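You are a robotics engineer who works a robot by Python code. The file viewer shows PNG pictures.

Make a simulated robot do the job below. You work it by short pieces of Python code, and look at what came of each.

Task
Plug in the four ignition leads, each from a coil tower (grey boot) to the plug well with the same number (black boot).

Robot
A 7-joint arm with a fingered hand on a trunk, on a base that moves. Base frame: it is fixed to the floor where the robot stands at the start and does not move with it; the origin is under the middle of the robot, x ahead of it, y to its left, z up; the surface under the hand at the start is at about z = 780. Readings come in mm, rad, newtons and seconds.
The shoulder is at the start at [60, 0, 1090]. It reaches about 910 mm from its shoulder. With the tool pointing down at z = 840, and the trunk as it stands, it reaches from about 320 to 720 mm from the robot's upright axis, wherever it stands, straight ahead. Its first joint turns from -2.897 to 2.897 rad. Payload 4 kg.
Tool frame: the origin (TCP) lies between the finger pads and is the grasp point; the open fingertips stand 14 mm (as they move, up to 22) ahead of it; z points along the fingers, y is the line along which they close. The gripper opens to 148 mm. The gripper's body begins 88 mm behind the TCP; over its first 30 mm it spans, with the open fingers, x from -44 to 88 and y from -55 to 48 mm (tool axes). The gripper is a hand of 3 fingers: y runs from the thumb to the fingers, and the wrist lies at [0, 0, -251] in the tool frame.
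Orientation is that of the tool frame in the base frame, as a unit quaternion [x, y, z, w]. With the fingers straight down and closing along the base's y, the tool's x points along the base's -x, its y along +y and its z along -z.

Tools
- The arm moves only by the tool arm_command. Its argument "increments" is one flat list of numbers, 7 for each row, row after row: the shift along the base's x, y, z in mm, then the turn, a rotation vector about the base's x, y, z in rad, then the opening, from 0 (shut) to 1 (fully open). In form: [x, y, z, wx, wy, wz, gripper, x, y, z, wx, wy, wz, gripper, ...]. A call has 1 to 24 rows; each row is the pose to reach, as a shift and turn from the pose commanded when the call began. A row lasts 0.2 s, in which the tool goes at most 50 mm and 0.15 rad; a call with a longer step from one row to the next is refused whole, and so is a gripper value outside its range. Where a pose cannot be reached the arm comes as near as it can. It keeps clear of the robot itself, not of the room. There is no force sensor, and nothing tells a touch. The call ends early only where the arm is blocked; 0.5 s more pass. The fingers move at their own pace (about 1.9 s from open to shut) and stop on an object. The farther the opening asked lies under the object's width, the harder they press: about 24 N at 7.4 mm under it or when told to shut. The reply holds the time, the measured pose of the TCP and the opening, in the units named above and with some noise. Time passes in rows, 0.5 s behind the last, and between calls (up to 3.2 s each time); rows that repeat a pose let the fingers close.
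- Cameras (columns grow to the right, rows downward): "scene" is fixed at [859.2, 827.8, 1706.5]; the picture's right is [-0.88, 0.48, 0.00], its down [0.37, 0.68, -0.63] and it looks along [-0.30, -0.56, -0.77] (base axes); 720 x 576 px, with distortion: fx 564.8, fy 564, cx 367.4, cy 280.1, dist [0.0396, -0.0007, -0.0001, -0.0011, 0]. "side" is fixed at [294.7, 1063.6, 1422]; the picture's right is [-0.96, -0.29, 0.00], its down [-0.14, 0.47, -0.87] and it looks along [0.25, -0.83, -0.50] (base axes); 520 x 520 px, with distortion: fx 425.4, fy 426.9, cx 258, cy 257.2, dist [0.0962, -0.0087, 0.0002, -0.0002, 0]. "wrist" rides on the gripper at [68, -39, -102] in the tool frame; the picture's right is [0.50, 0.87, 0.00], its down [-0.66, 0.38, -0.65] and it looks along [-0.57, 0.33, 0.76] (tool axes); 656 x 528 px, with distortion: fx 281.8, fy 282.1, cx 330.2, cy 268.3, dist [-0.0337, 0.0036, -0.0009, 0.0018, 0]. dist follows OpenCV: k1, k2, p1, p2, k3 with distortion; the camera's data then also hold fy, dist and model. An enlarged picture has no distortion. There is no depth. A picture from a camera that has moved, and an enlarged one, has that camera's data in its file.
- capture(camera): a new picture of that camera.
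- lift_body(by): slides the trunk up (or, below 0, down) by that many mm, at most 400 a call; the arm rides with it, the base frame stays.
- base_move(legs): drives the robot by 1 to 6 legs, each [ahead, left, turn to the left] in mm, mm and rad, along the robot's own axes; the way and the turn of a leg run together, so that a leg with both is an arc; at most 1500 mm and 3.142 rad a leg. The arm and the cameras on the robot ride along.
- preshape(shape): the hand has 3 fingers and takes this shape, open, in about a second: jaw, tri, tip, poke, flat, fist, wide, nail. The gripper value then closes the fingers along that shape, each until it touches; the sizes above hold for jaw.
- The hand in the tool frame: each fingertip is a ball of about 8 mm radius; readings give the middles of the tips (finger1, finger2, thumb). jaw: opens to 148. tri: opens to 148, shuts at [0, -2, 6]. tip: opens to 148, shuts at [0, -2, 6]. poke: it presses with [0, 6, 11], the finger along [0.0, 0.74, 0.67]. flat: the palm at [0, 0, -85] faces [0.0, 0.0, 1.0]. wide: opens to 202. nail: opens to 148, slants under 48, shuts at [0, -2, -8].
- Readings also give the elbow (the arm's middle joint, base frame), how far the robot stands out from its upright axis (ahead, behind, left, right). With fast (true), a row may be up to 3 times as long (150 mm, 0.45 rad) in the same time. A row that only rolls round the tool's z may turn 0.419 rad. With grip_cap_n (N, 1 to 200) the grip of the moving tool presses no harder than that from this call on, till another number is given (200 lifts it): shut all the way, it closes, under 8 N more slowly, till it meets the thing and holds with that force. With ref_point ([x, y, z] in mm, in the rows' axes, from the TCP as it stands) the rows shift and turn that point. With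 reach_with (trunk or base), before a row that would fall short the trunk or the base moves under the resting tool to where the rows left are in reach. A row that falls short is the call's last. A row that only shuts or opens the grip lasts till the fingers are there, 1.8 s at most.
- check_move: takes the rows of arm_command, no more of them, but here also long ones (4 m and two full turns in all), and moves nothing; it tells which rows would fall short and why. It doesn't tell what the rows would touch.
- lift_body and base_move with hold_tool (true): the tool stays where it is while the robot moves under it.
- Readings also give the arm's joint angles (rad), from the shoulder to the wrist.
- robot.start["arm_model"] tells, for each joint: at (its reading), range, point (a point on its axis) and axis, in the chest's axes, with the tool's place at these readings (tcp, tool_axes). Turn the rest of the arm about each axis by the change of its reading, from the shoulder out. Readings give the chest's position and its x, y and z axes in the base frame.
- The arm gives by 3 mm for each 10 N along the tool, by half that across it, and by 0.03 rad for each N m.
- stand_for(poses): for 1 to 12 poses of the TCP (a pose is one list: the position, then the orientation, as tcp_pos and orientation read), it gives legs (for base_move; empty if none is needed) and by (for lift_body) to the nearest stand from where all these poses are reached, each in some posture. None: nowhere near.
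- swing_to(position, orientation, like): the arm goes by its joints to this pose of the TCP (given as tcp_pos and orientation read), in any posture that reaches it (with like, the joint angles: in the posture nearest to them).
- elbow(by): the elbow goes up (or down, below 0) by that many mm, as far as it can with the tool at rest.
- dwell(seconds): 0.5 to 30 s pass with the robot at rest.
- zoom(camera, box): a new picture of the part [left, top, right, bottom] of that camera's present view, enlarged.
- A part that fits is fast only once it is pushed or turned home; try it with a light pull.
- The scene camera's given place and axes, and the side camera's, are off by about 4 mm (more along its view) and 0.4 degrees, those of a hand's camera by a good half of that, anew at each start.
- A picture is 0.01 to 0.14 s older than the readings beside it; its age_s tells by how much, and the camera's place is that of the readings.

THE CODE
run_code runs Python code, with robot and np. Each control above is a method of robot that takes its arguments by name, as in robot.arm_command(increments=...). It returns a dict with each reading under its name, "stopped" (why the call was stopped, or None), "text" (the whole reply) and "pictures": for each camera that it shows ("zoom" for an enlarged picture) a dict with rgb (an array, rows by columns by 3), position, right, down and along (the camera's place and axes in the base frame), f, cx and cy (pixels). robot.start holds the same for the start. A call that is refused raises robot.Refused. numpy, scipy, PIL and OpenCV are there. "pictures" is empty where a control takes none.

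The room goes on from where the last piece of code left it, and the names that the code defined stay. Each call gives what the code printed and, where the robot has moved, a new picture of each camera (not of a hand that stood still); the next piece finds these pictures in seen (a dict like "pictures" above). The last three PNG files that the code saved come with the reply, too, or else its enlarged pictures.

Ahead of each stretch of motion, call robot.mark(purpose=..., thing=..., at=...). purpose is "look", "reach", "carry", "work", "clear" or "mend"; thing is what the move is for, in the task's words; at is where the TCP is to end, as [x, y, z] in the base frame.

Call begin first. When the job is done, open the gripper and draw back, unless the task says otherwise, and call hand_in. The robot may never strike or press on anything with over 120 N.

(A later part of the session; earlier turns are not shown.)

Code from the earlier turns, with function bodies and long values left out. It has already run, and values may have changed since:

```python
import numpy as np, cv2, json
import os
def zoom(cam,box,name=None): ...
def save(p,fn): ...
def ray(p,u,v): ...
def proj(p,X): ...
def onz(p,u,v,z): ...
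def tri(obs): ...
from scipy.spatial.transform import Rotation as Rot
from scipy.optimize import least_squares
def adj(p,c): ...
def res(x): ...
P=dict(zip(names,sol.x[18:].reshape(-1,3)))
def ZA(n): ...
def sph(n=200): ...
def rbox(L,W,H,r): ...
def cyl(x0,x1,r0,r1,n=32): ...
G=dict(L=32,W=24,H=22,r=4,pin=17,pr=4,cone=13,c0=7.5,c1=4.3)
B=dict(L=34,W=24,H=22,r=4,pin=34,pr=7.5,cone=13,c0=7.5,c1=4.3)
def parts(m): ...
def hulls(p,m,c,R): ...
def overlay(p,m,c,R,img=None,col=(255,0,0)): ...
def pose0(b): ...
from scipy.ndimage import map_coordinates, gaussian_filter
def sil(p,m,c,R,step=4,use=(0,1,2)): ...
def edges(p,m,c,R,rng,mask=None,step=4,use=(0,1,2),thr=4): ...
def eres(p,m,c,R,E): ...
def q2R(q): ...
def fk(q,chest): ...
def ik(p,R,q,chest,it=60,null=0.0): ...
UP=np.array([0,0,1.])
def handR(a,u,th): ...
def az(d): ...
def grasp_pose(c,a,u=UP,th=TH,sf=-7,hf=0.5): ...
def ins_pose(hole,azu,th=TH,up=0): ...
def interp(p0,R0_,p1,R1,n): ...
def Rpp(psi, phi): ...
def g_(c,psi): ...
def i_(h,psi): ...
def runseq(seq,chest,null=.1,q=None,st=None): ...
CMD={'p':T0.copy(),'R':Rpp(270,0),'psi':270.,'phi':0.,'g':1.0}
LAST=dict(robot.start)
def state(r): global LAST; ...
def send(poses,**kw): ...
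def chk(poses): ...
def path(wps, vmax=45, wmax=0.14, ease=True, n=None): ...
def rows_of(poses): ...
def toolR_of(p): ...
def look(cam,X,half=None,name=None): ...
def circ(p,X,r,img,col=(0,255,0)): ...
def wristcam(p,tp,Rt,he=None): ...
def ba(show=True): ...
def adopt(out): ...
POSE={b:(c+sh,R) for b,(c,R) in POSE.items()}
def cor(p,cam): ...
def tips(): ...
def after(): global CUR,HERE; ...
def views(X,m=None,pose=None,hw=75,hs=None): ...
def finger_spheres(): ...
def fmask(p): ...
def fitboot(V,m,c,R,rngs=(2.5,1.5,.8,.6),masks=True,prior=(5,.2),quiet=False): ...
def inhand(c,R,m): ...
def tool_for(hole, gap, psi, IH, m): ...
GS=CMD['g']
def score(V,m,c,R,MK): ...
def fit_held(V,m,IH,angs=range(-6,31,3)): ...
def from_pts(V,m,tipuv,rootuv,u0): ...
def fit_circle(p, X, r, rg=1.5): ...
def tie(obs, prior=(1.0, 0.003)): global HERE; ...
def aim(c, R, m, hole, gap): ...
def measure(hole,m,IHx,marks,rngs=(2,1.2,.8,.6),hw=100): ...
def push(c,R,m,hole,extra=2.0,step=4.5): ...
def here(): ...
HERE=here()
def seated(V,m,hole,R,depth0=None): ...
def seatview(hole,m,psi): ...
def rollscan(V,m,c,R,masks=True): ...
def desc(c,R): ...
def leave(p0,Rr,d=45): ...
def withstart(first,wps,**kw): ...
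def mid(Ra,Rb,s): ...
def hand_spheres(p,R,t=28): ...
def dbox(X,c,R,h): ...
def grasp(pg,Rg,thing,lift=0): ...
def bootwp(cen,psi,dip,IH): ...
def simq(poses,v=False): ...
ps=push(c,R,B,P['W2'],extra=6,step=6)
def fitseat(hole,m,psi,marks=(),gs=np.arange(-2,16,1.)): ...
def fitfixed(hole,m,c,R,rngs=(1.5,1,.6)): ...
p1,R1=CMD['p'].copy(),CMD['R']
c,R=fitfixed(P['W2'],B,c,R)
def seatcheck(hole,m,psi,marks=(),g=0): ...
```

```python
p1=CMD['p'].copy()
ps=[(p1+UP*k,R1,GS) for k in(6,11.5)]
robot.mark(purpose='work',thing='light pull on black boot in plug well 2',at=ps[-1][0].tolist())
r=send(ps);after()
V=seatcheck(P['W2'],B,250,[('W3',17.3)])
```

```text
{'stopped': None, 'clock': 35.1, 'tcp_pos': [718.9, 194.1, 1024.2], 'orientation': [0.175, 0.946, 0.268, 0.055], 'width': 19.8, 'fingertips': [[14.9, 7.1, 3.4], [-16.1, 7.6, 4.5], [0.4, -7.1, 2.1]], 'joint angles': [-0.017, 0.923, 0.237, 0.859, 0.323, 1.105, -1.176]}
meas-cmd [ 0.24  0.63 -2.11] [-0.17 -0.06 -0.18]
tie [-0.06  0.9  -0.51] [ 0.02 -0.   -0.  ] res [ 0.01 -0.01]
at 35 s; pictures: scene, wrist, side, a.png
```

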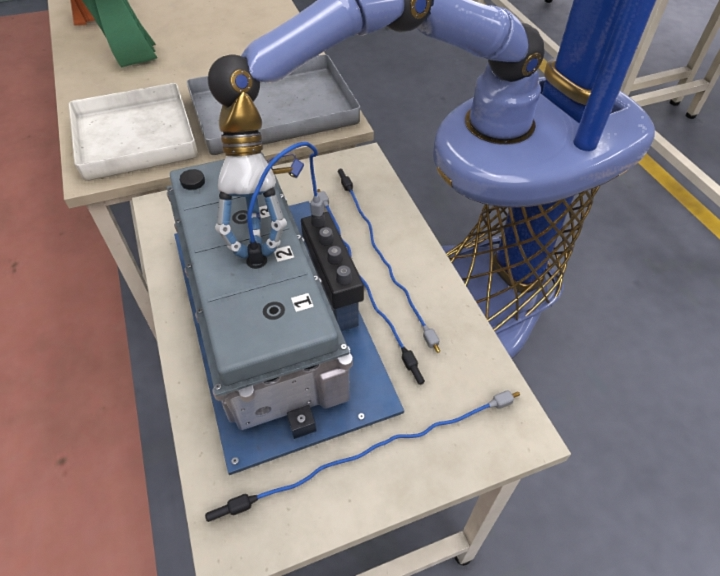

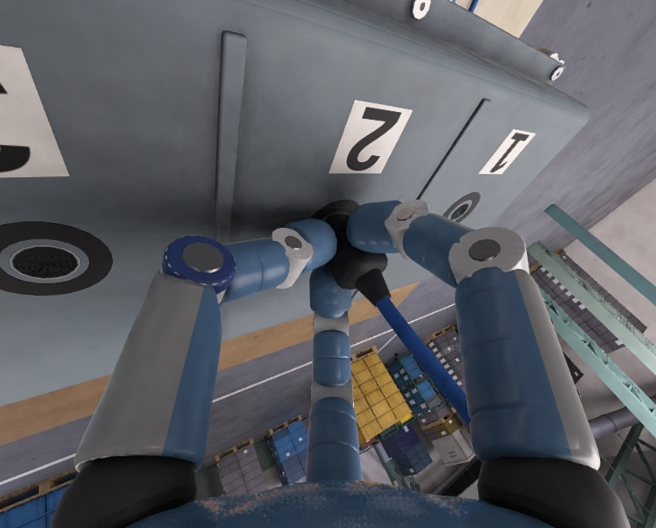

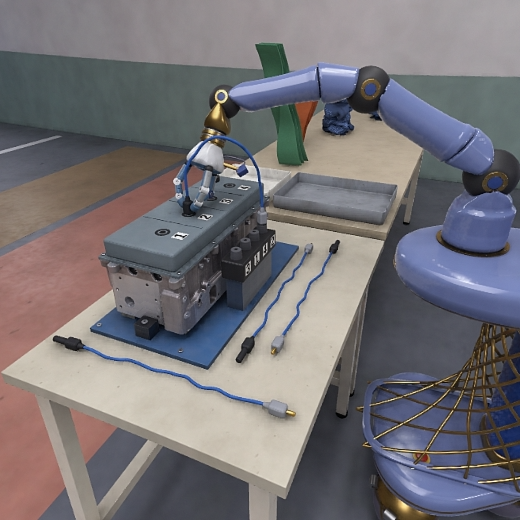

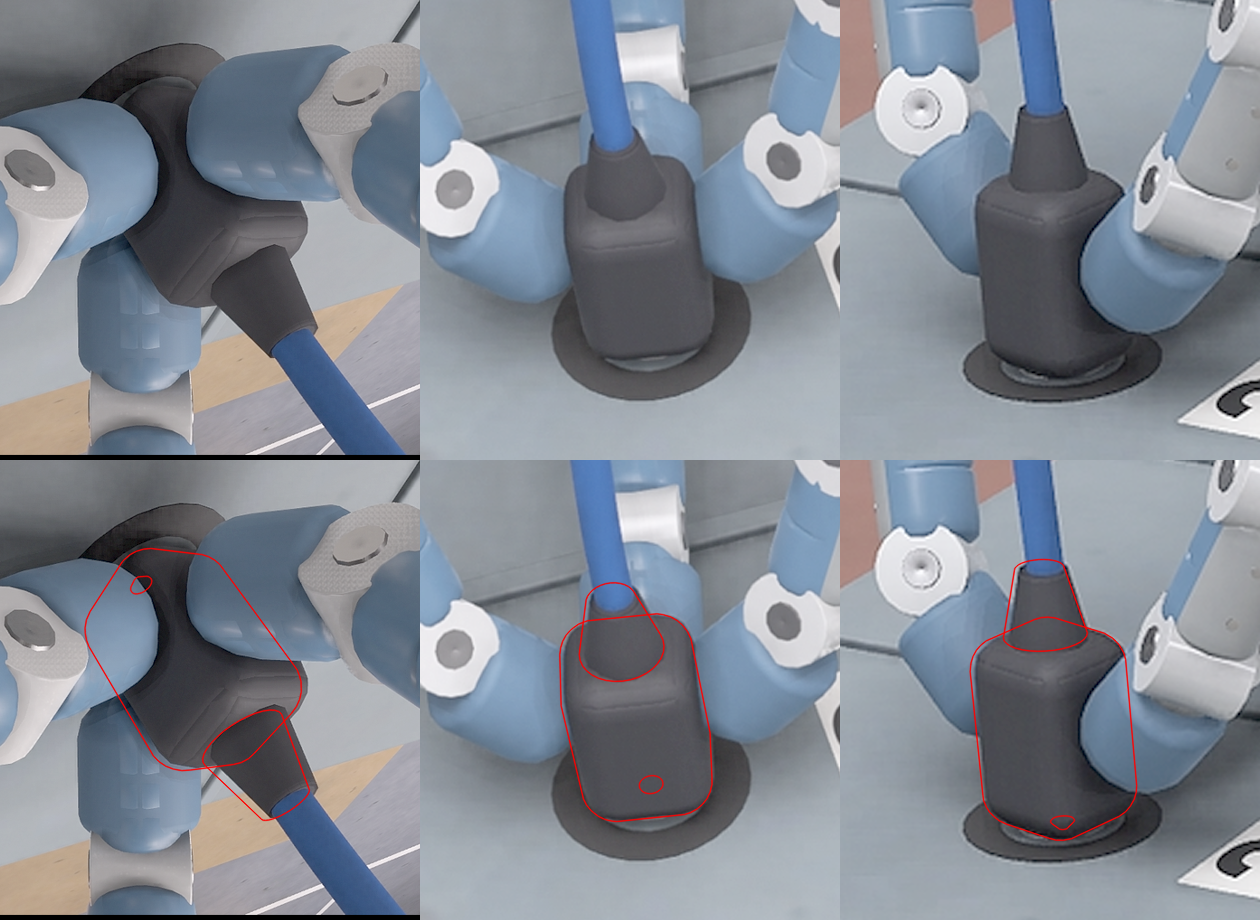

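```python
from scipy.ndimage import distance_transform_edt
def cable_maps(X=None,half=(150,110)):
    out=[]
    for cam,h in zip(('scene','side'),half):
        p=look(cam,X,half=h);im=p['rgb'].astype(float);r_,g_,b_=im[...,0],im[...,1],im[...,2]
        m=(b_>70)&(b_>1.45*g_)&(g_>1.35*r_)&(b_>2.3*r_)
        m=cv2.morphologyEx(m.astype(np.uint8),cv2.MORPH_OPEN,np.ones((3,3)))>0
        d=distance_transform_edt(~m)-distance_transform_edt(m);out.append((p,d,m))
    return out
def arch0(a,b,n=30,L=430):
    a=a+UP*46;b=b+UP*46
    for h in np.arange(50,400,2):
        t=np.linspace(0,1,200)[:,None];X=(1-t)**3*a+3*(1-t)**2*t*(a+UP*h)+3*(1-t)*t*t*(b+UP*h)+t**3*b
        s=np.r_[0,np.cumsum(np.linalg.norm(np.diff(X,axis=0),axis=1))]
        if s[-1]>=L:break
    return np.stack([np.interp(np.linspace(0,s[-1],n),s,X[:,k]) for k in range(3)],1)
def fit_cable(X0,maps,L=430,free=False):
    n=len(X0);seg=L/(n-1)
    def un(x): return np.vstack([X0[:2],x.reshape(-1,3),X0[-2:]])
    def f(x):
        X=un(x);r=[(np.linalg.norm(np.diff(X,axis=0),axis=1)-seg)*.5,np.diff(X,3,axis=0).ravel()*.8,np.diff(X,2,axis=0).ravel()*.15]
        for p,d,m in maps:
            q=proj(p,X);v=map_coordinates(d,[q[:,1],q[:,0]],order=1,mode='nearest')*1100/p['f']+3;r.append(np.sqrt(np.log1p((v/4)**2))*2)
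        return np.concatenate(r)
    s=least_squares(f,X0[2:-2].ravel(),diff_step=2e-4,max_nfev=60);return un(s.x)
def draw_cables(maps,CB_):
    for n,(p,d,m) in zip('ab',maps):
        im=np.ascontiguousarray(p['rgb']).copy()
        for X in CB_:
            for q in proj(p,X): cv2.circle(im,(int(q[0]),int(q[1])),2,(255,0,0),-1)
        save(im,n+'.png')
maps=cable_maps(np.array([650,150,1100.]),(100,90))
ARCH={2:fit_cable(arch0(P['T2'],P['W2']),maps)};draw_cables(maps,ARCH.values());print(ARCH[2][::2].round())
```

```text
[[ 570.  103.  999.]
 [ 571.  103. 1029.]
 [ 574.  105. 1059.]
 [ 577.  113. 1087.]
 [ 579.  127. 1113.]
 [ 584.  144. 1138.]
 [ 596.  160. 1160.]
 [ 614.  175. 1178.]
 [ 636.  186. 1188.]
 [ 661.  195. 1185.]
 [ 683.  201. 1169.]
 [ 701.  205. 1147.]
 [ 715.  207. 1121.]
 [ 723.  206. 1094.]
 [ 724.  205. 1066.]]
at 35 s; pictures: a.png, b.png
```

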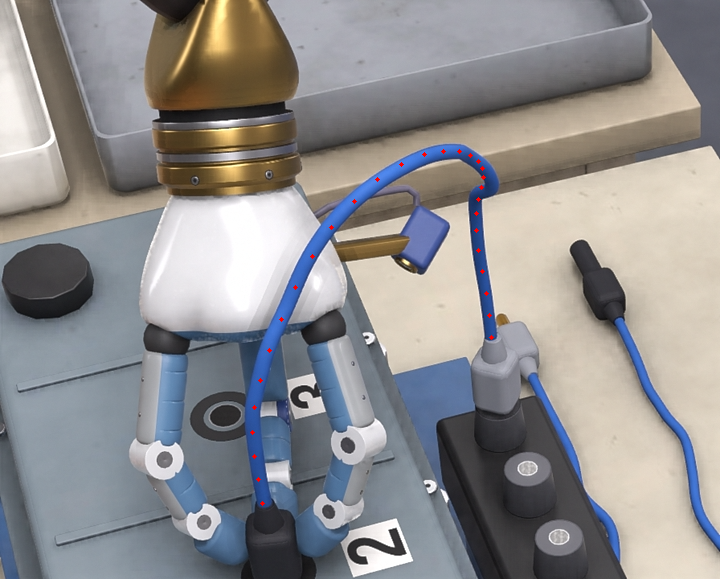

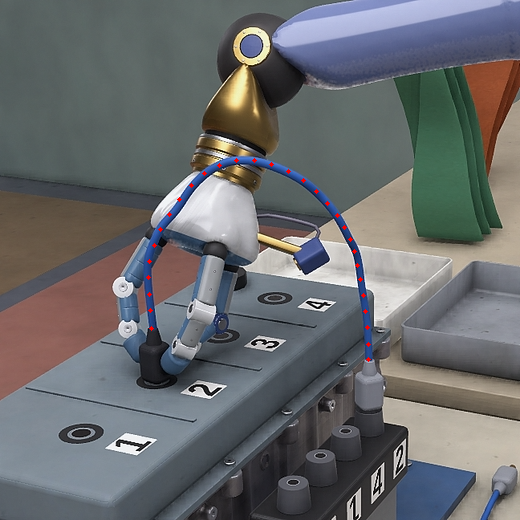

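```python
ey=(P['W1']-P['W4']);ey[2]=0;ey/=np.linalg.norm(ey);ex=np.cross(ey,UP);RE=np.c_[ex,ey,UP]
Wm=(P['W1']+P['W4'])/2;Tm=(P['T3']+P['T2'])/2
BOX={'engine':(np.r_[(Wm+ex*14+ey*0)[:2],893],np.array([92,240,112.])),'flange':(np.r_[(Wm+ex*14)[:2],880],np.array([106,250,88.])),'coil':(np.r_[Tm[:2],860],np.array([28,101,68.5])),'towers':(np.r_[Tm[:2],940],np.array([13,89,13.])),'plate':(np.array([699,162,786.]),np.array([154,284,6.5]))}
PLUG=['T2','W2']
def densify(X,k=3):
    t=np.linspace(0,len(X)-1,k*len(X));return np.stack([np.interp(t,np.arange(len(X)),X[:,i]) for i in range(3)],1)
def clear(poses,t=27,extra=None,skip=(),q=None,ch=None,hold=None):
    q=np.array(LAST['joint angles']) if q is None else q;ch=np.array(LAST['chest position']) if ch is None else ch;rep={};mq=9;me=0;md=0
    for i,(p,R,g) in enumerate(poses):
        q1,e,pts=ik(p,R,q,ch,it=10);md=max(md,abs(q1-q).max());q=q1;mq=min(mq,abs(q[5]));me=max(me,e)
        X,rr=hand_spheres(p,R,t);fa=np.array([pts[5]+(pts[3]-pts[5])*s for s in np.linspace(.1,1,8)]);X=np.vstack([X,fa]);rr=np.r_[rr,np.full(8,45)]
        if hold is not None:
            cc=p+R@hold[0];aa=R@hold[1][:,0];X=np.vstack([X,cc,cc+aa*(10+hold[2]['pin'])]);rr=np.r_[rr,15,7]
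        D={k:dbox(X,c_,RE,h)-rr for k,(c_,h) in BOX.items()};D['table']=X[:,2]-rr-780.7
        for k in PLUG: D[k]=dbox(X,P[k]+UP*17,RE,np.array([6,6,12.]))-7-rr
        for k,A in list(ARCH.items())+list((extra or {}).items()): D['arch%s'%k]=(np.linalg.norm(X[:,None]-densify(A)[None],axis=2).min(1)-rr-3.5)
        for k,d in D.items():
            if k in skip: continue
            j=int(np.argmin(d))
            if k not in rep or d[j]<rep[k][0]: rep[k]=(round(float(d[j]),1),i,j)
    print(len(poses),'rows; end q',q,'min|q6| %.2f err %.1f maxstep %.2f'%(mq,me,md));print({k:v for k,v in rep.items() if v[0]<40});return q
pg,Rg=grasp_pose(POSE['Bg'][0],POSE['Bg'][1][:,0],sf=-6,hf=2);pre=pg-Rg[:,2]*40+UP*12
p0,Rr=CMD['p']-UP*2,CMD['R'];GO=38/148
wp=[(leave(p0,Rr,40)+az(260)*12,Rr,GO),(np.array([650,30,1100.]),Rpp(235,-22),GO),(np.array([490,10,1070.]),Rpp(185,-5),GO),(np.array([420,170,970.]),Rpp(120,25),GO),(pre,Rg,GO)]
ps=withstart([(p0,Rr,GO)]*2,wp,vmax=46,wmax=.146);clear(ps[2:]);clear([(pg,Rg,GO)])
```

```text
26 rows; end q [-0.09  0.8   0.32  2.05  1.67  0.53  0.39] min|q6| 0.53 err 0.0 maxstep 0.29
{'engine': (9.1, 0, 22), 'coil': (23.0, 25, 37), 'towers': (31.1, 25, 37), 'W2': (6.0, 0, 11), 'arch2': (5.7, 0, 37)}
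1 rows; end q [-0.1   0.95  0.4   1.96  1.77  0.45  0.26] min|q6| 0.45 err 0.0 maxstep 1.45
{'coil': (17.0, 0, 37), 'towers': (36.3, 0, 37), 'table': (1.5, 0, 0)}
at 35 s; pictures: none, as the robot has not moved
```

```python
def go(ps,purpose,thing,at=None,**kw):
    robot.mark(purpose=purpose,thing=thing,at=[float(v) for v in(ps[-1][0] if at is None else at)])
    while ps:
        n=len(ps) if len(ps)<=24 else (len(ps)+1)//2
        r=send(ps[:n],**kw);ps=ps[n:]
        if r.get('stopped') or np.linalg.norm(np.array(r['tcp_pos'])-CMD['p'])>15: print('HALT',r['text']);return False
    return True
def ok(ps):
    out=True
    r=robot.check_move(increments=rows_of(ps if len(ps)<=24 else [ps[int(i)] for i in np.linspace(0,len(ps)-1,24).round()]));print(r['text'].split('\n')[0]);return 'would fall short' not in r['text']
first=withstart([(p0,Rr,GO)]*2,[wp[0]],n=2)
rest=withstart(first,wp[1:],vmax=48,wmax=.148,n=24)[len(first):]
print(max(Rot.from_matrix(b[1]@a[1].T).magnitude() for a,b in zip(rest,rest[1:])),max(np.linalg.norm(b[0]-a[0]) for a,b in zip(rest,rest[1:])))
clear(first[2:]+rest);ok(first+rest)
```

```text
0.15656010935906223 49.63331453003465
26 rows; end q [-0.09  0.8   0.33  2.05  1.67  0.52  0.39] min|q6| 0.52 err 0.0 maxstep 0.31
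{'engine': (7.8, 0, 22), 'coil': (23.0, 25, 37), 'towers': (31.1, 25, 37), 'W2': (6.0, 0, 11), 'arch2': (5.2, 0, 37)}
every row is in reach
at 35 s; pictures: scene, wrist, side
```

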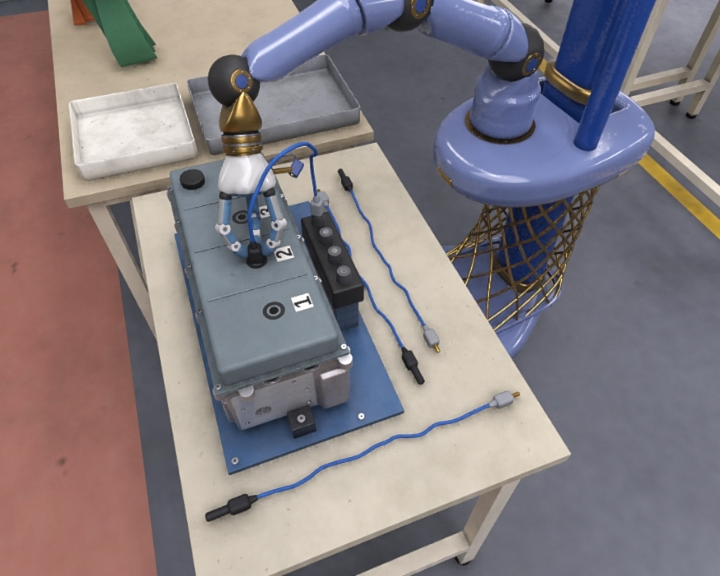

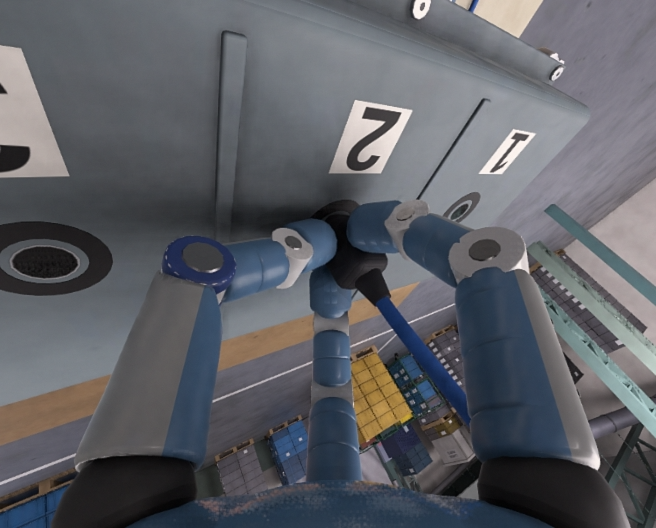

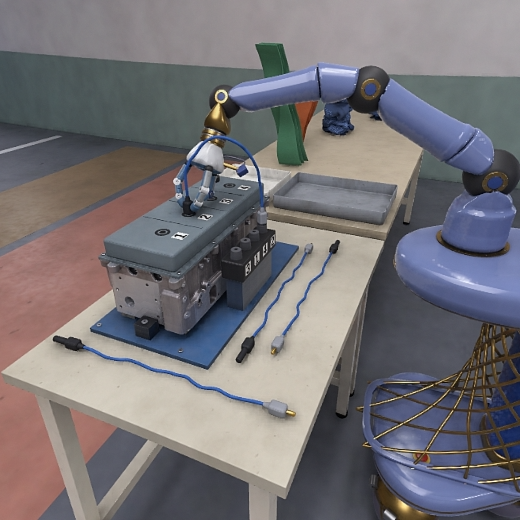

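```python
first=withstart([(p0,Rr,GO)]*2,wp[:2],vmax=44,wmax=.14)
rest=withstart(first,wp[2:],vmax=46,wmax=.144)[len(first):]
print(len(first),len(rest));clear(first[2:]+rest)
if go(first,'clear','black boot in plug well 2'):
    go(rest,'reach','grey boot of the second ignition lead',at=pg)
after()
V=views(POSE['Bg'][0],hw=75);c,R=fitboot(V,G,*POSE['Bg'],rngs=(2.5,1.5,1,.6));desc(c,R);print(c-POSE['Bg'][0])
```

```text
8 22
28 rows; end q [-0.08  0.8   0.34  2.05  1.67  0.52  0.39] min|q6| 0.52 err 0.0 maxstep 0.29
{'engine': (6.7, 0, 22), 'coil': (23.0, 27, 37), 'towers': (31.1, 27, 37), 'W2': (3.9, 0, 11), 'arch2': (5.7, 0, 37)}
{'stopped': None, 'clock': 37.2, 'tcp_pos': [650.3, 30.1, 1102.1], 'orientation': [0.296, 0.936, 0.182, 0.056], 'width': 38.6, 'fingertips': [[24.5, 12.9, 5.9], [-23.7, 13.7, 6.9], [0.1, -26.9, 6.4]], 'joint angles': [0.141, 0.578, 0.093, 1.166, 0.297, 1.211, -1.107]}
meas-cmd [0.3 0.1 2.1] [ 0.06  0.16 -0.07]
{'stopped': None, 'clock': 42.0, 'tcp_pos': [455.2, 328.2, 843.6], 'orientation': [0.912, -0.058, 0.024, -0.405], 'width': 38.4, 'fingertips': [[24.5, 12.9, 5.9], [-22.5, 13.3, 6.2], [0.1, -26.9, 6.4]], 'joint angles': [-0.133, 0.791, 0.276, 2.04, 1.667, 0.555, 0.417]}
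meas-cmd [-1.19  1.47 -1.11] [-0.1   0.2   0.02]
fit n [110, 140, 109] med [0.08, 0.08, 0.17]
centre [460.5  359.37 791.63] azimuth 82.8 dip -0.1 roll 0.5 up face [ 0.01 -0.    1.  ]
[-0.01  0.08 -0.13]
at 42 s; pictures: scene, wrist, side, a.png, b.png, c.png
```

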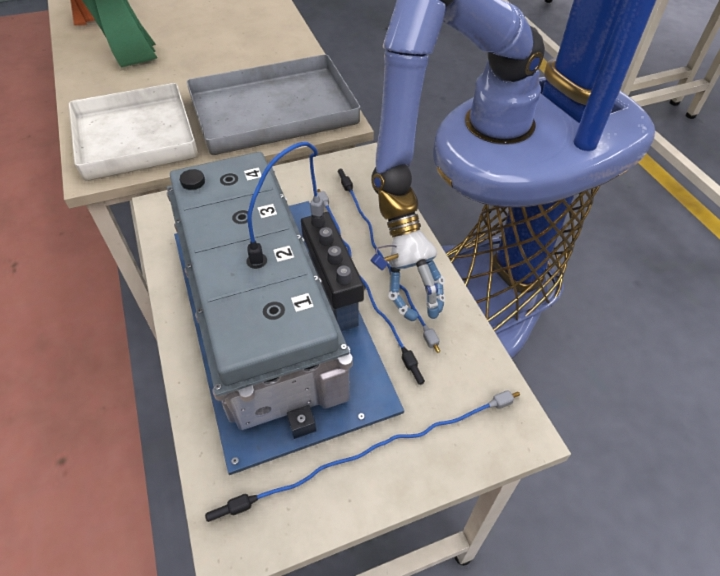

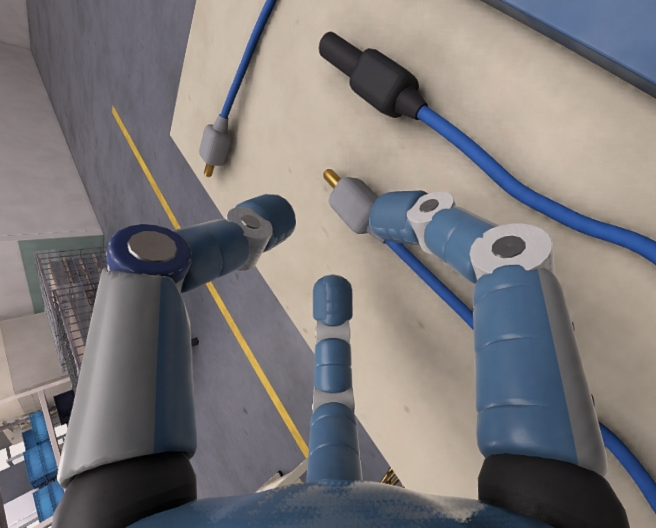

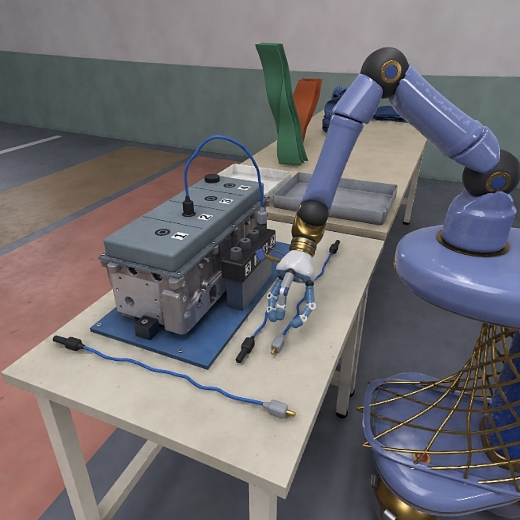

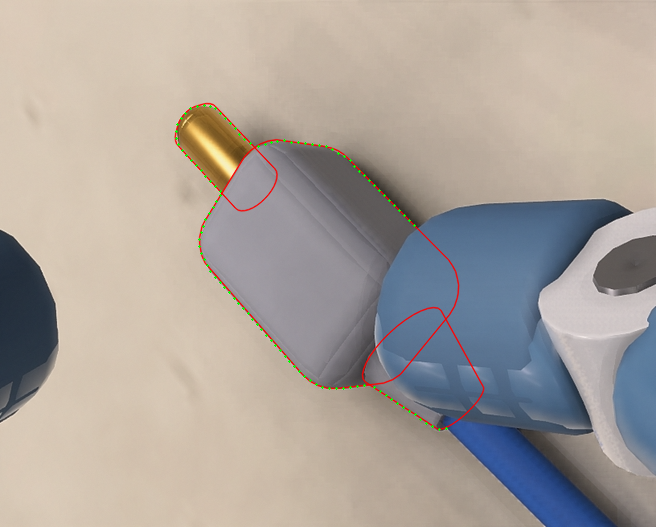

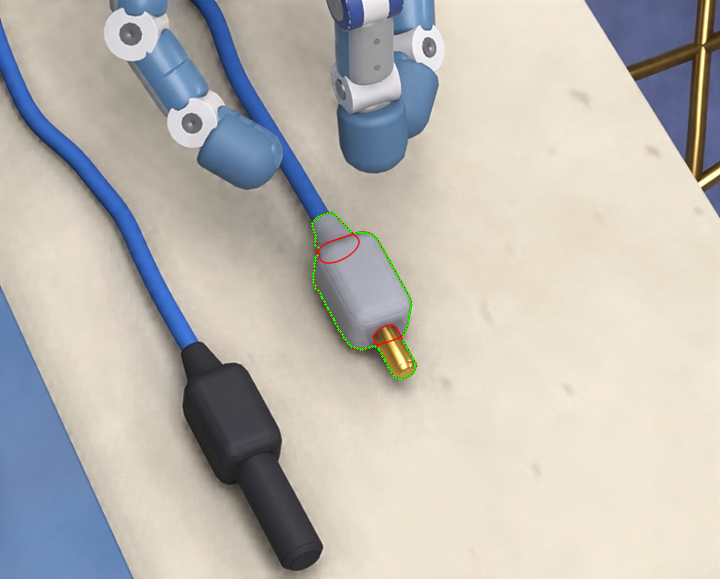

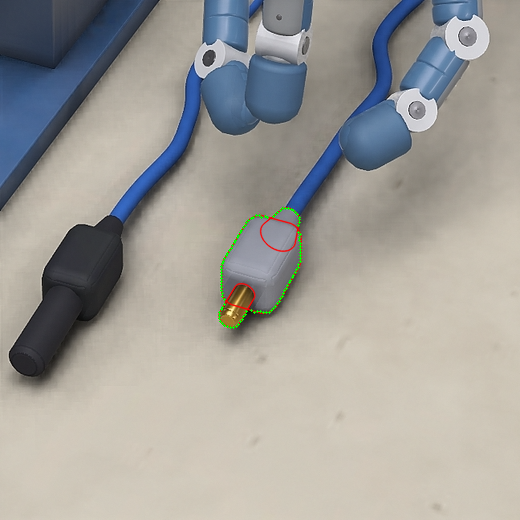

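```python
grasp(pg,Rg,'grey boot of the second ignition lead',lift=1.5)
V=views(POSE['Bg'][0],hw=100);c,R=fitboot(V,G,POSE['Bg'][0]+UP*3,POSE['Bg'][1],rngs=(2.5,1.5,1,.6));desc(c,R);IH=inhand(c,R,G)
def settled(th=37):
    t=np.radians(th);a=np.array([0,-np.sin(t),np.cos(t)]);u=np.array([0,-np.cos(t),-np.sin(t)]);return (np.array([-.4,7.3,10.5]),np.c_[a,np.cross(u,a),u])
IHg=settled(37)
pT,RT=tool_for(P['T3'],12,135,IHg,G)
wp=[bootwp([450,350,880],88,14,IHg),bootwp([505,305,1005],115,62,IHg),(pT,RT,GS)]
ps=path(wp,vmax=36,wmax=.12);clear(ps,t=18,hold=(*IHg,G));ok(ps)
```

```text
{'stopped': None, 'clock': 44.4, 'tcp_pos': [459.1, 355.5, 805.3], 'orientation': [0.912, -0.056, 0.025, -0.405], 'width': 27.8, 'fingertips': [[16.5, 3.9, 2.5], [-15.1, 2.1, 1.7], [0.3, -9.0, -0.2]], 'joint angles': [-0.188, 0.92, 0.286, 1.955, 1.791, 0.524, 0.3]}
meas-cmd [-1.02 -0.72 -0.65] [-0.11 -0.    0.18]
fit n [73, 92, 62] med [0.24, 0.08, 0.12]
centre [460.42 361.5  796.57] azimuth 81.9 dip 2.7 roll 0.4 up face [0.01 0.05 1.  ]
in hand: centre [ 0.1   2.9  10.29] axis [ 0.02 -0.63  0.77] theta 39.3 tips in boot frame [[-6.4, -16.5, 4.3], [-6.4, 15.1, 5.9], [-0.6, -0.1, 15.9]]
17 rows; end q [-0.98  0.76 -0.42  1.32 -0.41  1.06  1.65] min|q6| 0.47 err 0.0 maxstep 0.33
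{'engine': (38.1, 16, 3), 'coil': (19.5, 0, 37), 'towers': (11.8, 16, 48), 'table': (15.0, 0, 47)}
every row is in reach
at 44 s; pictures: scene, wrist, side, a.png, b.png, c.png
```

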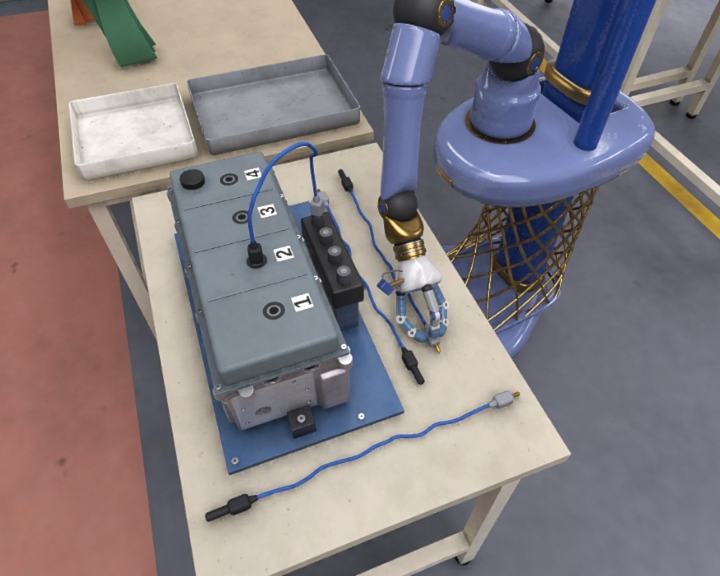

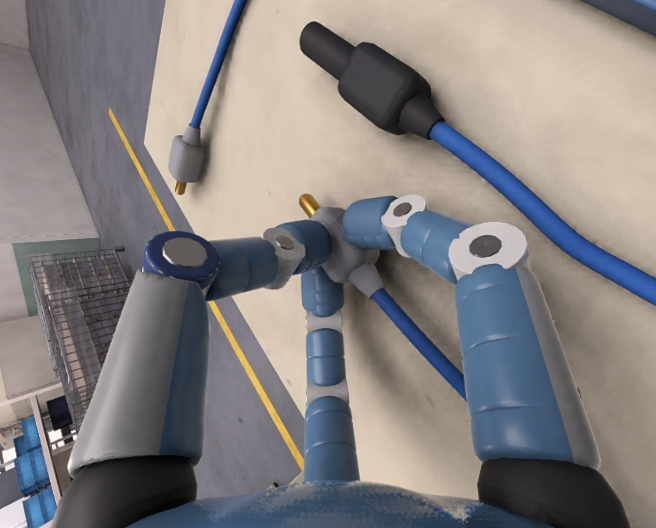

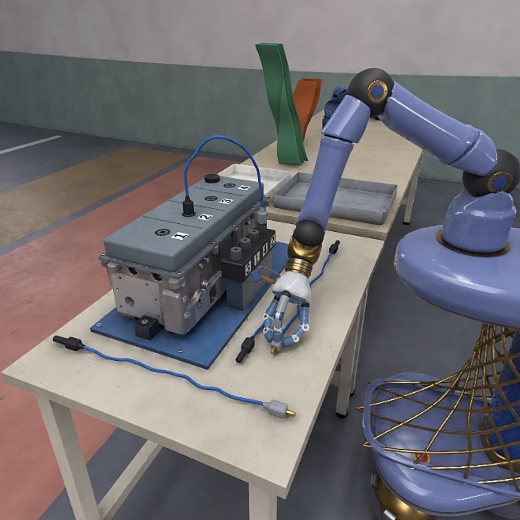

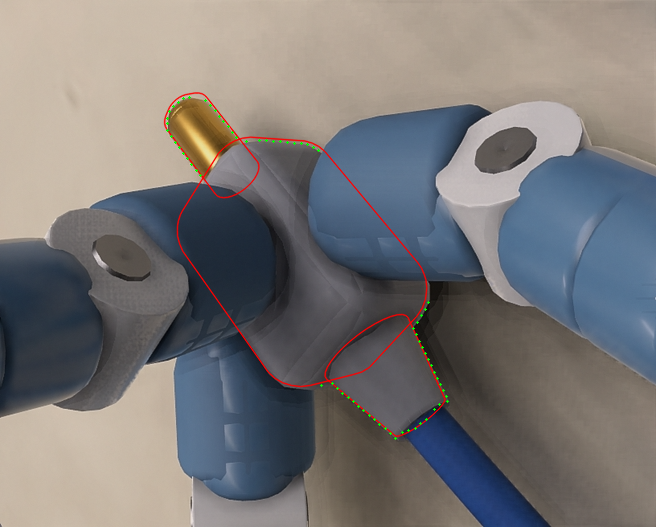

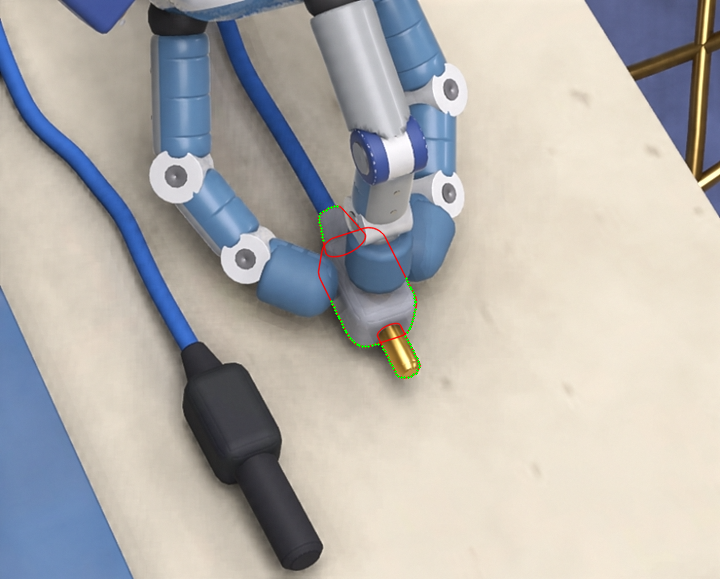

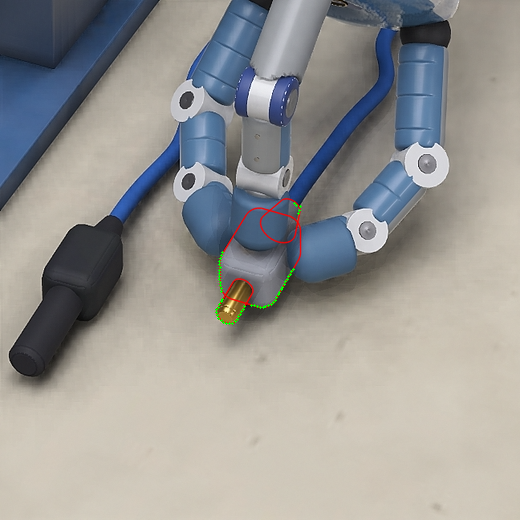

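```python
go(ps,'carry','grey boot to coil tower 3');after()
V,c,R,IH2=measure(P['T3'],G,IHg,[('T3',4.8)],rngs=(3,2,1.2,.8,.6))
```

```text
{'stopped': None, 'clock': 48.3, 'tcp_pos': [581.3, 261.6, 1001.0], 'orientation': [0.876, 0.364, 0.122, 0.292], 'width': 25.9, 'fingertips': [[16.1, 5.4, 3.3], [-15.1, 2.1, 1.7], [0.0, -8.8, -0.9]], 'joint angles': [-0.988, 0.763, -0.435, 1.326, -0.396, 1.058, 1.649]}
meas-cmd [-0.56  1.14 -0.83] [0.12 0.03 0.15]
tie [0.45 0.09 0.01] [ 0.   -0.01  0.  ] res [ 0.01 -0.01]
fit n [79, 52, 70] med [0.09, 0.08, 0.1]
in hand: centre [ 0.1   4.13 11.32] axis [ 0.05 -0.66  0.75] theta 41.8 tips in boot frame [[-6.0, -16.1, 5.2], [-6.6, 15.2, 7.2], [-0.5, 0.9, 17.8]]
tip-hole [-1.6   5.64  9.19] axis [-0.021, 0.096, -0.995] true-cmd [ 0.17  0.66 -0.41]
at 50 s; pictures: scene, wrist, side, a.png, b.png, c.png
```

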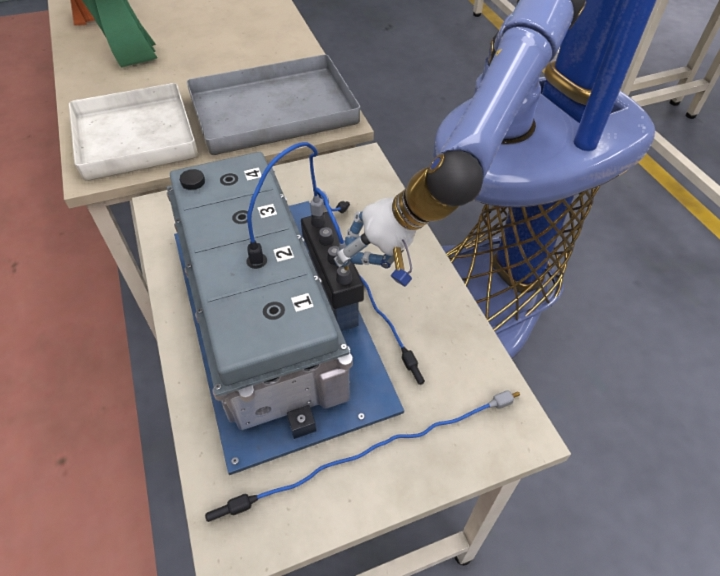

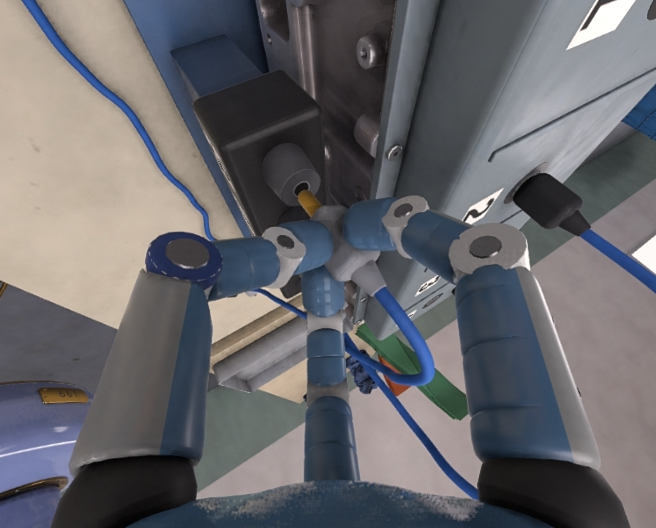

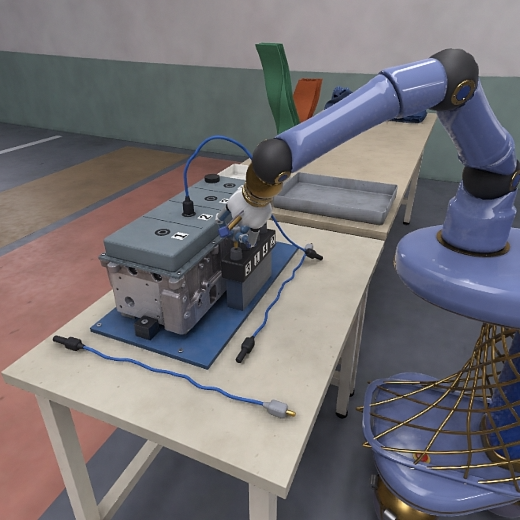

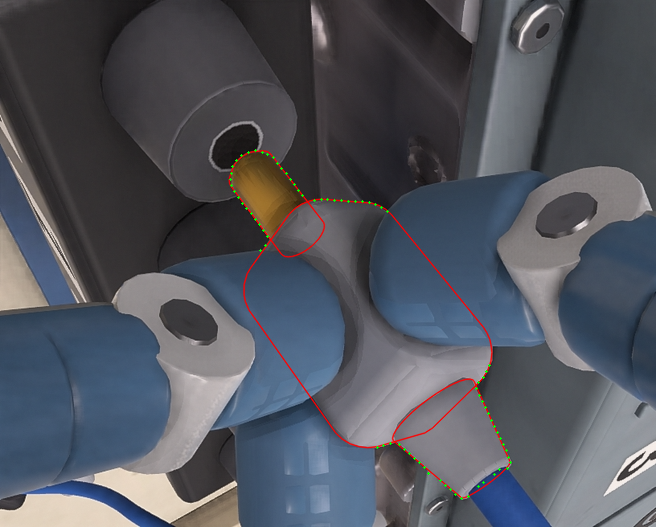

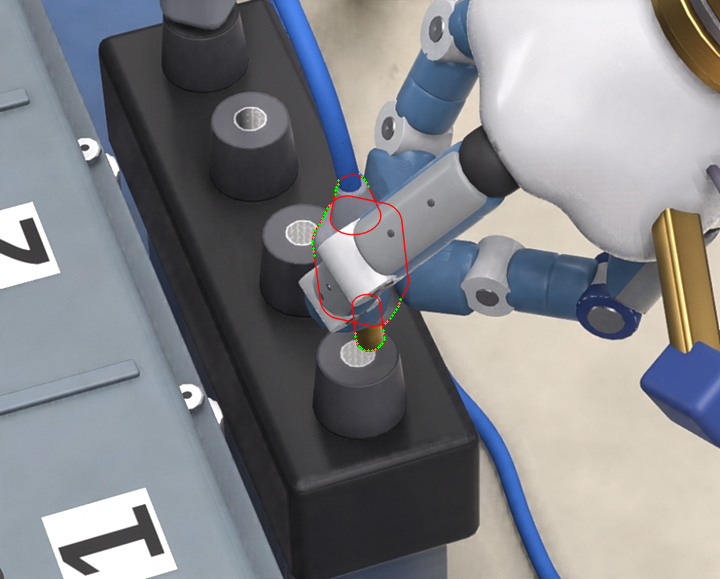

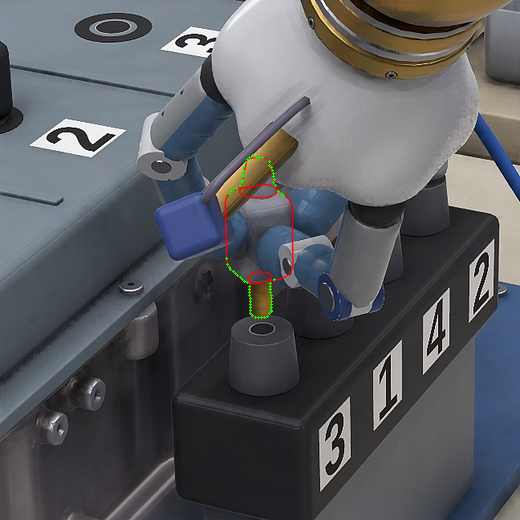

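```python
p1,R1=aim(c,R,G,P['T3'],2.5)
go(path([(p1,R1,GS)],n=3),'carry','grey boot to coil tower 3');after()
V,c,R,IH2=measure(P['T3'],G,IH2,[],rngs=(2.5,1.5,1,.6))
# tie the hand camera by the tower's rim as well
w=look('wrist',P['T3'],half=55);uu=fit_circle(w,P['T3'],12.0,1.8);print(uu,proj(w,P['T3']))
tie([(w,P['T3'],uu)]);V[0]=cor(V[0],'wrist');c,R=fitboot(V,G,c,R,rngs=(1.5,1,.6));IH2=inhand(c,R,G);print('tip-hole',c+R[:,0]*33-P['T3'],R[:,0].round(3).tolist())
```

```text
{'stopped': None, 'clock': 51.2, 'tcp_pos': [582.1, 259.4, 993.4], 'orientation': [0.861, 0.364, 0.113, 0.338], 'width': 25.9, 'fingertips': [[15.5, 5.0, 1.5], [-14.6, 3.9, 2.4], [-0.2, -8.6, -0.9]], 'joint angles': [-1.025, 0.822, -0.466, 1.297, -0.445, 1.1, 1.677]}
meas-cmd [-0.53  0.82 -1.04] [ 0.14 -0.   -0.17]
fit n [76, 47, 61] med [0.14, 0.12, 0.42]
in hand: centre [-0.33  4.18 12.87] axis [ 0.06 -0.72  0.69] theta 46.0 tips in boot frame [[-7.5, -16.1, 8.0], [-8.0, 14.0, 7.3], [-0.4, 0.3, 18.8]]
tip-hole [-1.51  0.57  1.37] axis [-0.044, 0.059, -0.997] true-cmd [-0.27  0.41 -0.52]
[313.44 259.59] [330.43 264.88]
tie [ 0.98 -0.49  0.98] [-0.01 -0.02  0.  ] res [0.03 0.01]
fit n [77, 47, 61] med [0.1, 0.09, 0.12]
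in hand: centre [ 0.31  3.37 11.84] axis [ 0.06 -0.71  0.7 ] theta 45.6 tips in boot frame [[-7.5, -15.4, 6.7], [-7.8, 14.7, 5.9], [-0.4, 1.1, 17.5]]
tip-hole [-0.97  1.15  2.53] [-0.044, 0.05, -0.998]
at 55 s; pictures: scene, wrist, side, a.png, b.png, c.png
```

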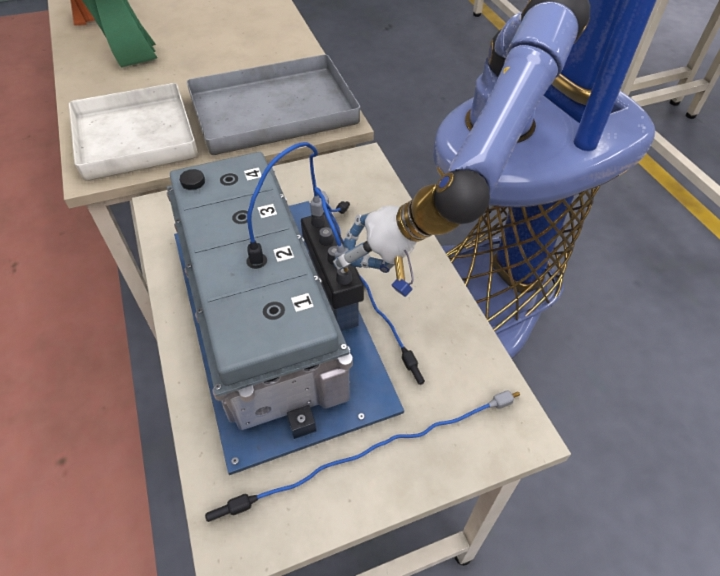

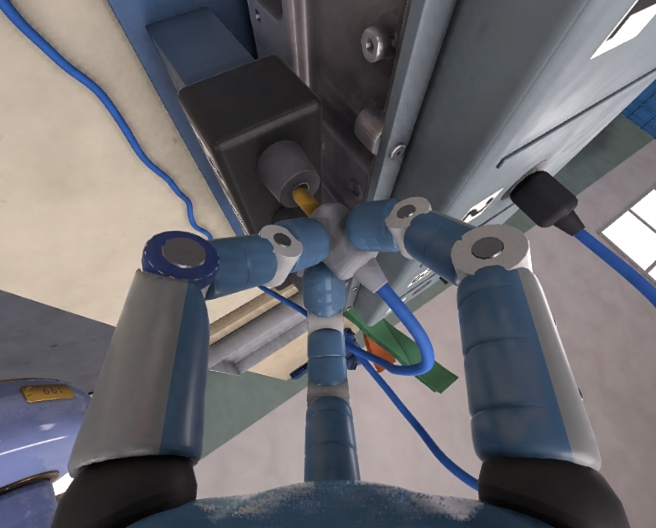

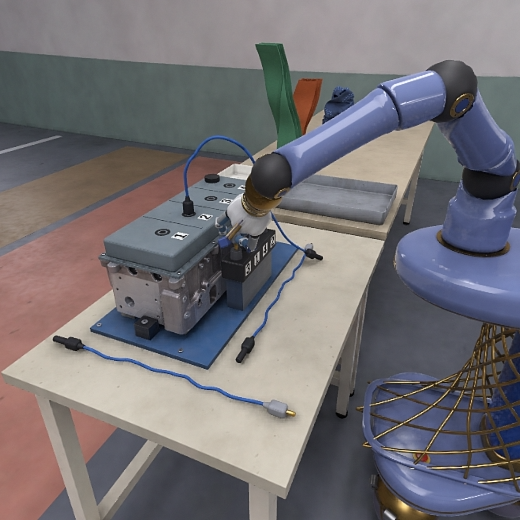

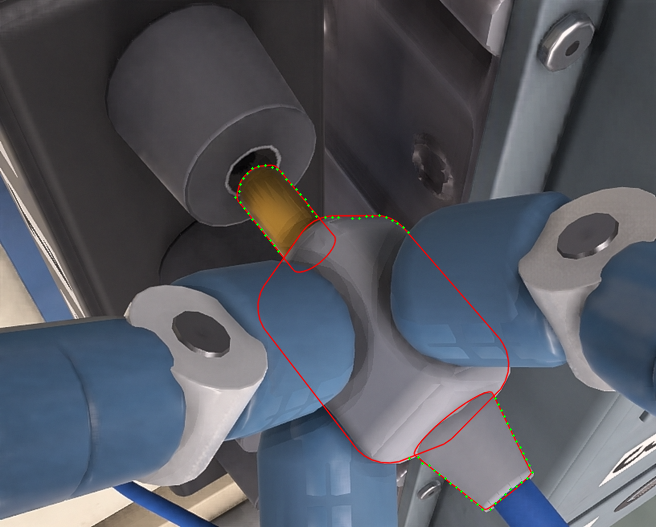

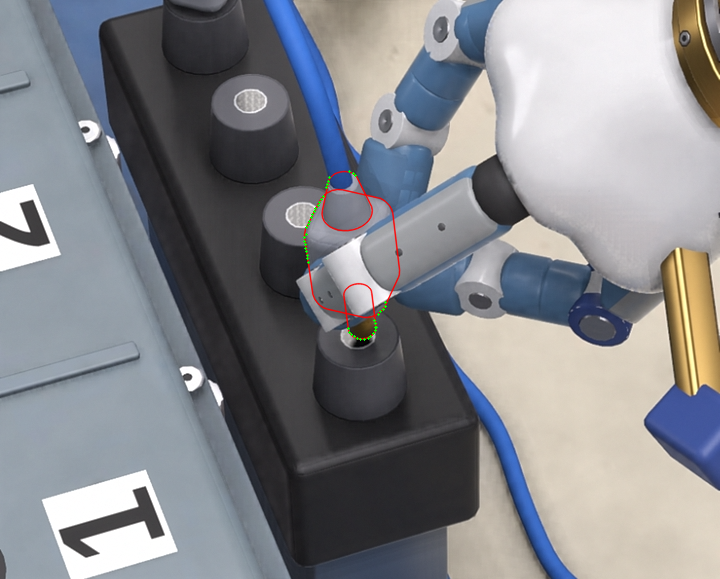

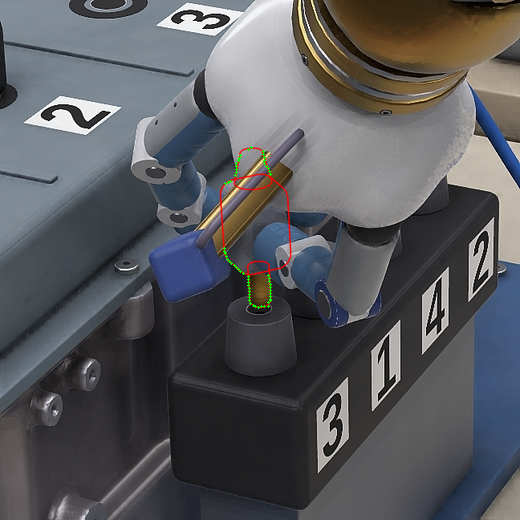

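```python
import time
t0=time.time()
V=[look('wrist',c+R[:,0]*15,half=100),look('side',c+R[:,0]*15)]
t1=time.time()
c2,R2=fitboot(V,G,c,R,rngs=(1.8,.8));print(time.time()-t1,t1-t0);IH2=inhand(c2,R2,G);print('tip-hole',c2+R2[:,0]*33-P['T3'],R2[:,0].round(3).tolist())
d=c2+R2[:,0]*33-(c+R[:,0]*33)
if np.linalg.norm(d)<4:
    ps=push(c2,R2,G,P['T3'],extra=7,step=4.5)
    go(ps,'work','press grey boot into coil tower 3');after()
    V=seatcheck(P['T3'],G,135)
```

```text
fit n [80, 61] med [0.09, 0.14]
1.1948118209838867 6.7672483921051025
in hand: centre [ 0.6   3.38 12.73] axis [ 0.06 -0.77  0.63] theta 50.9 tips in boot frame [[-7.4, -14.6, 9.0], [-7.9, 15.4, 6.3], [0.6, 2.5, 18.0]]
tip-hole [-2.31  3.24  2.21] [-0.103, 0.12, -0.987]
Traceback (most recent call last):
  File "code51", line 10, in <module>
    go(ps,'work','press grey boot into coil tower 3');after()
    ~~^^^^^^^^^^^^^^^^^^^^^^^^^^^^^^^^^^^^^^^^^^^^^^^
  File "code46", line 6, in go
    r=send(ps[:n],**kw);ps=ps[n:]
  File "code14", line 16, in send
    r=robot.arm_command(increments=rows_of(poses),**kw)
Refused: row 1 steps farther than a row can; nothing moved
at 58 s; pictures: scene, wrist, side, a.png, b.png
```

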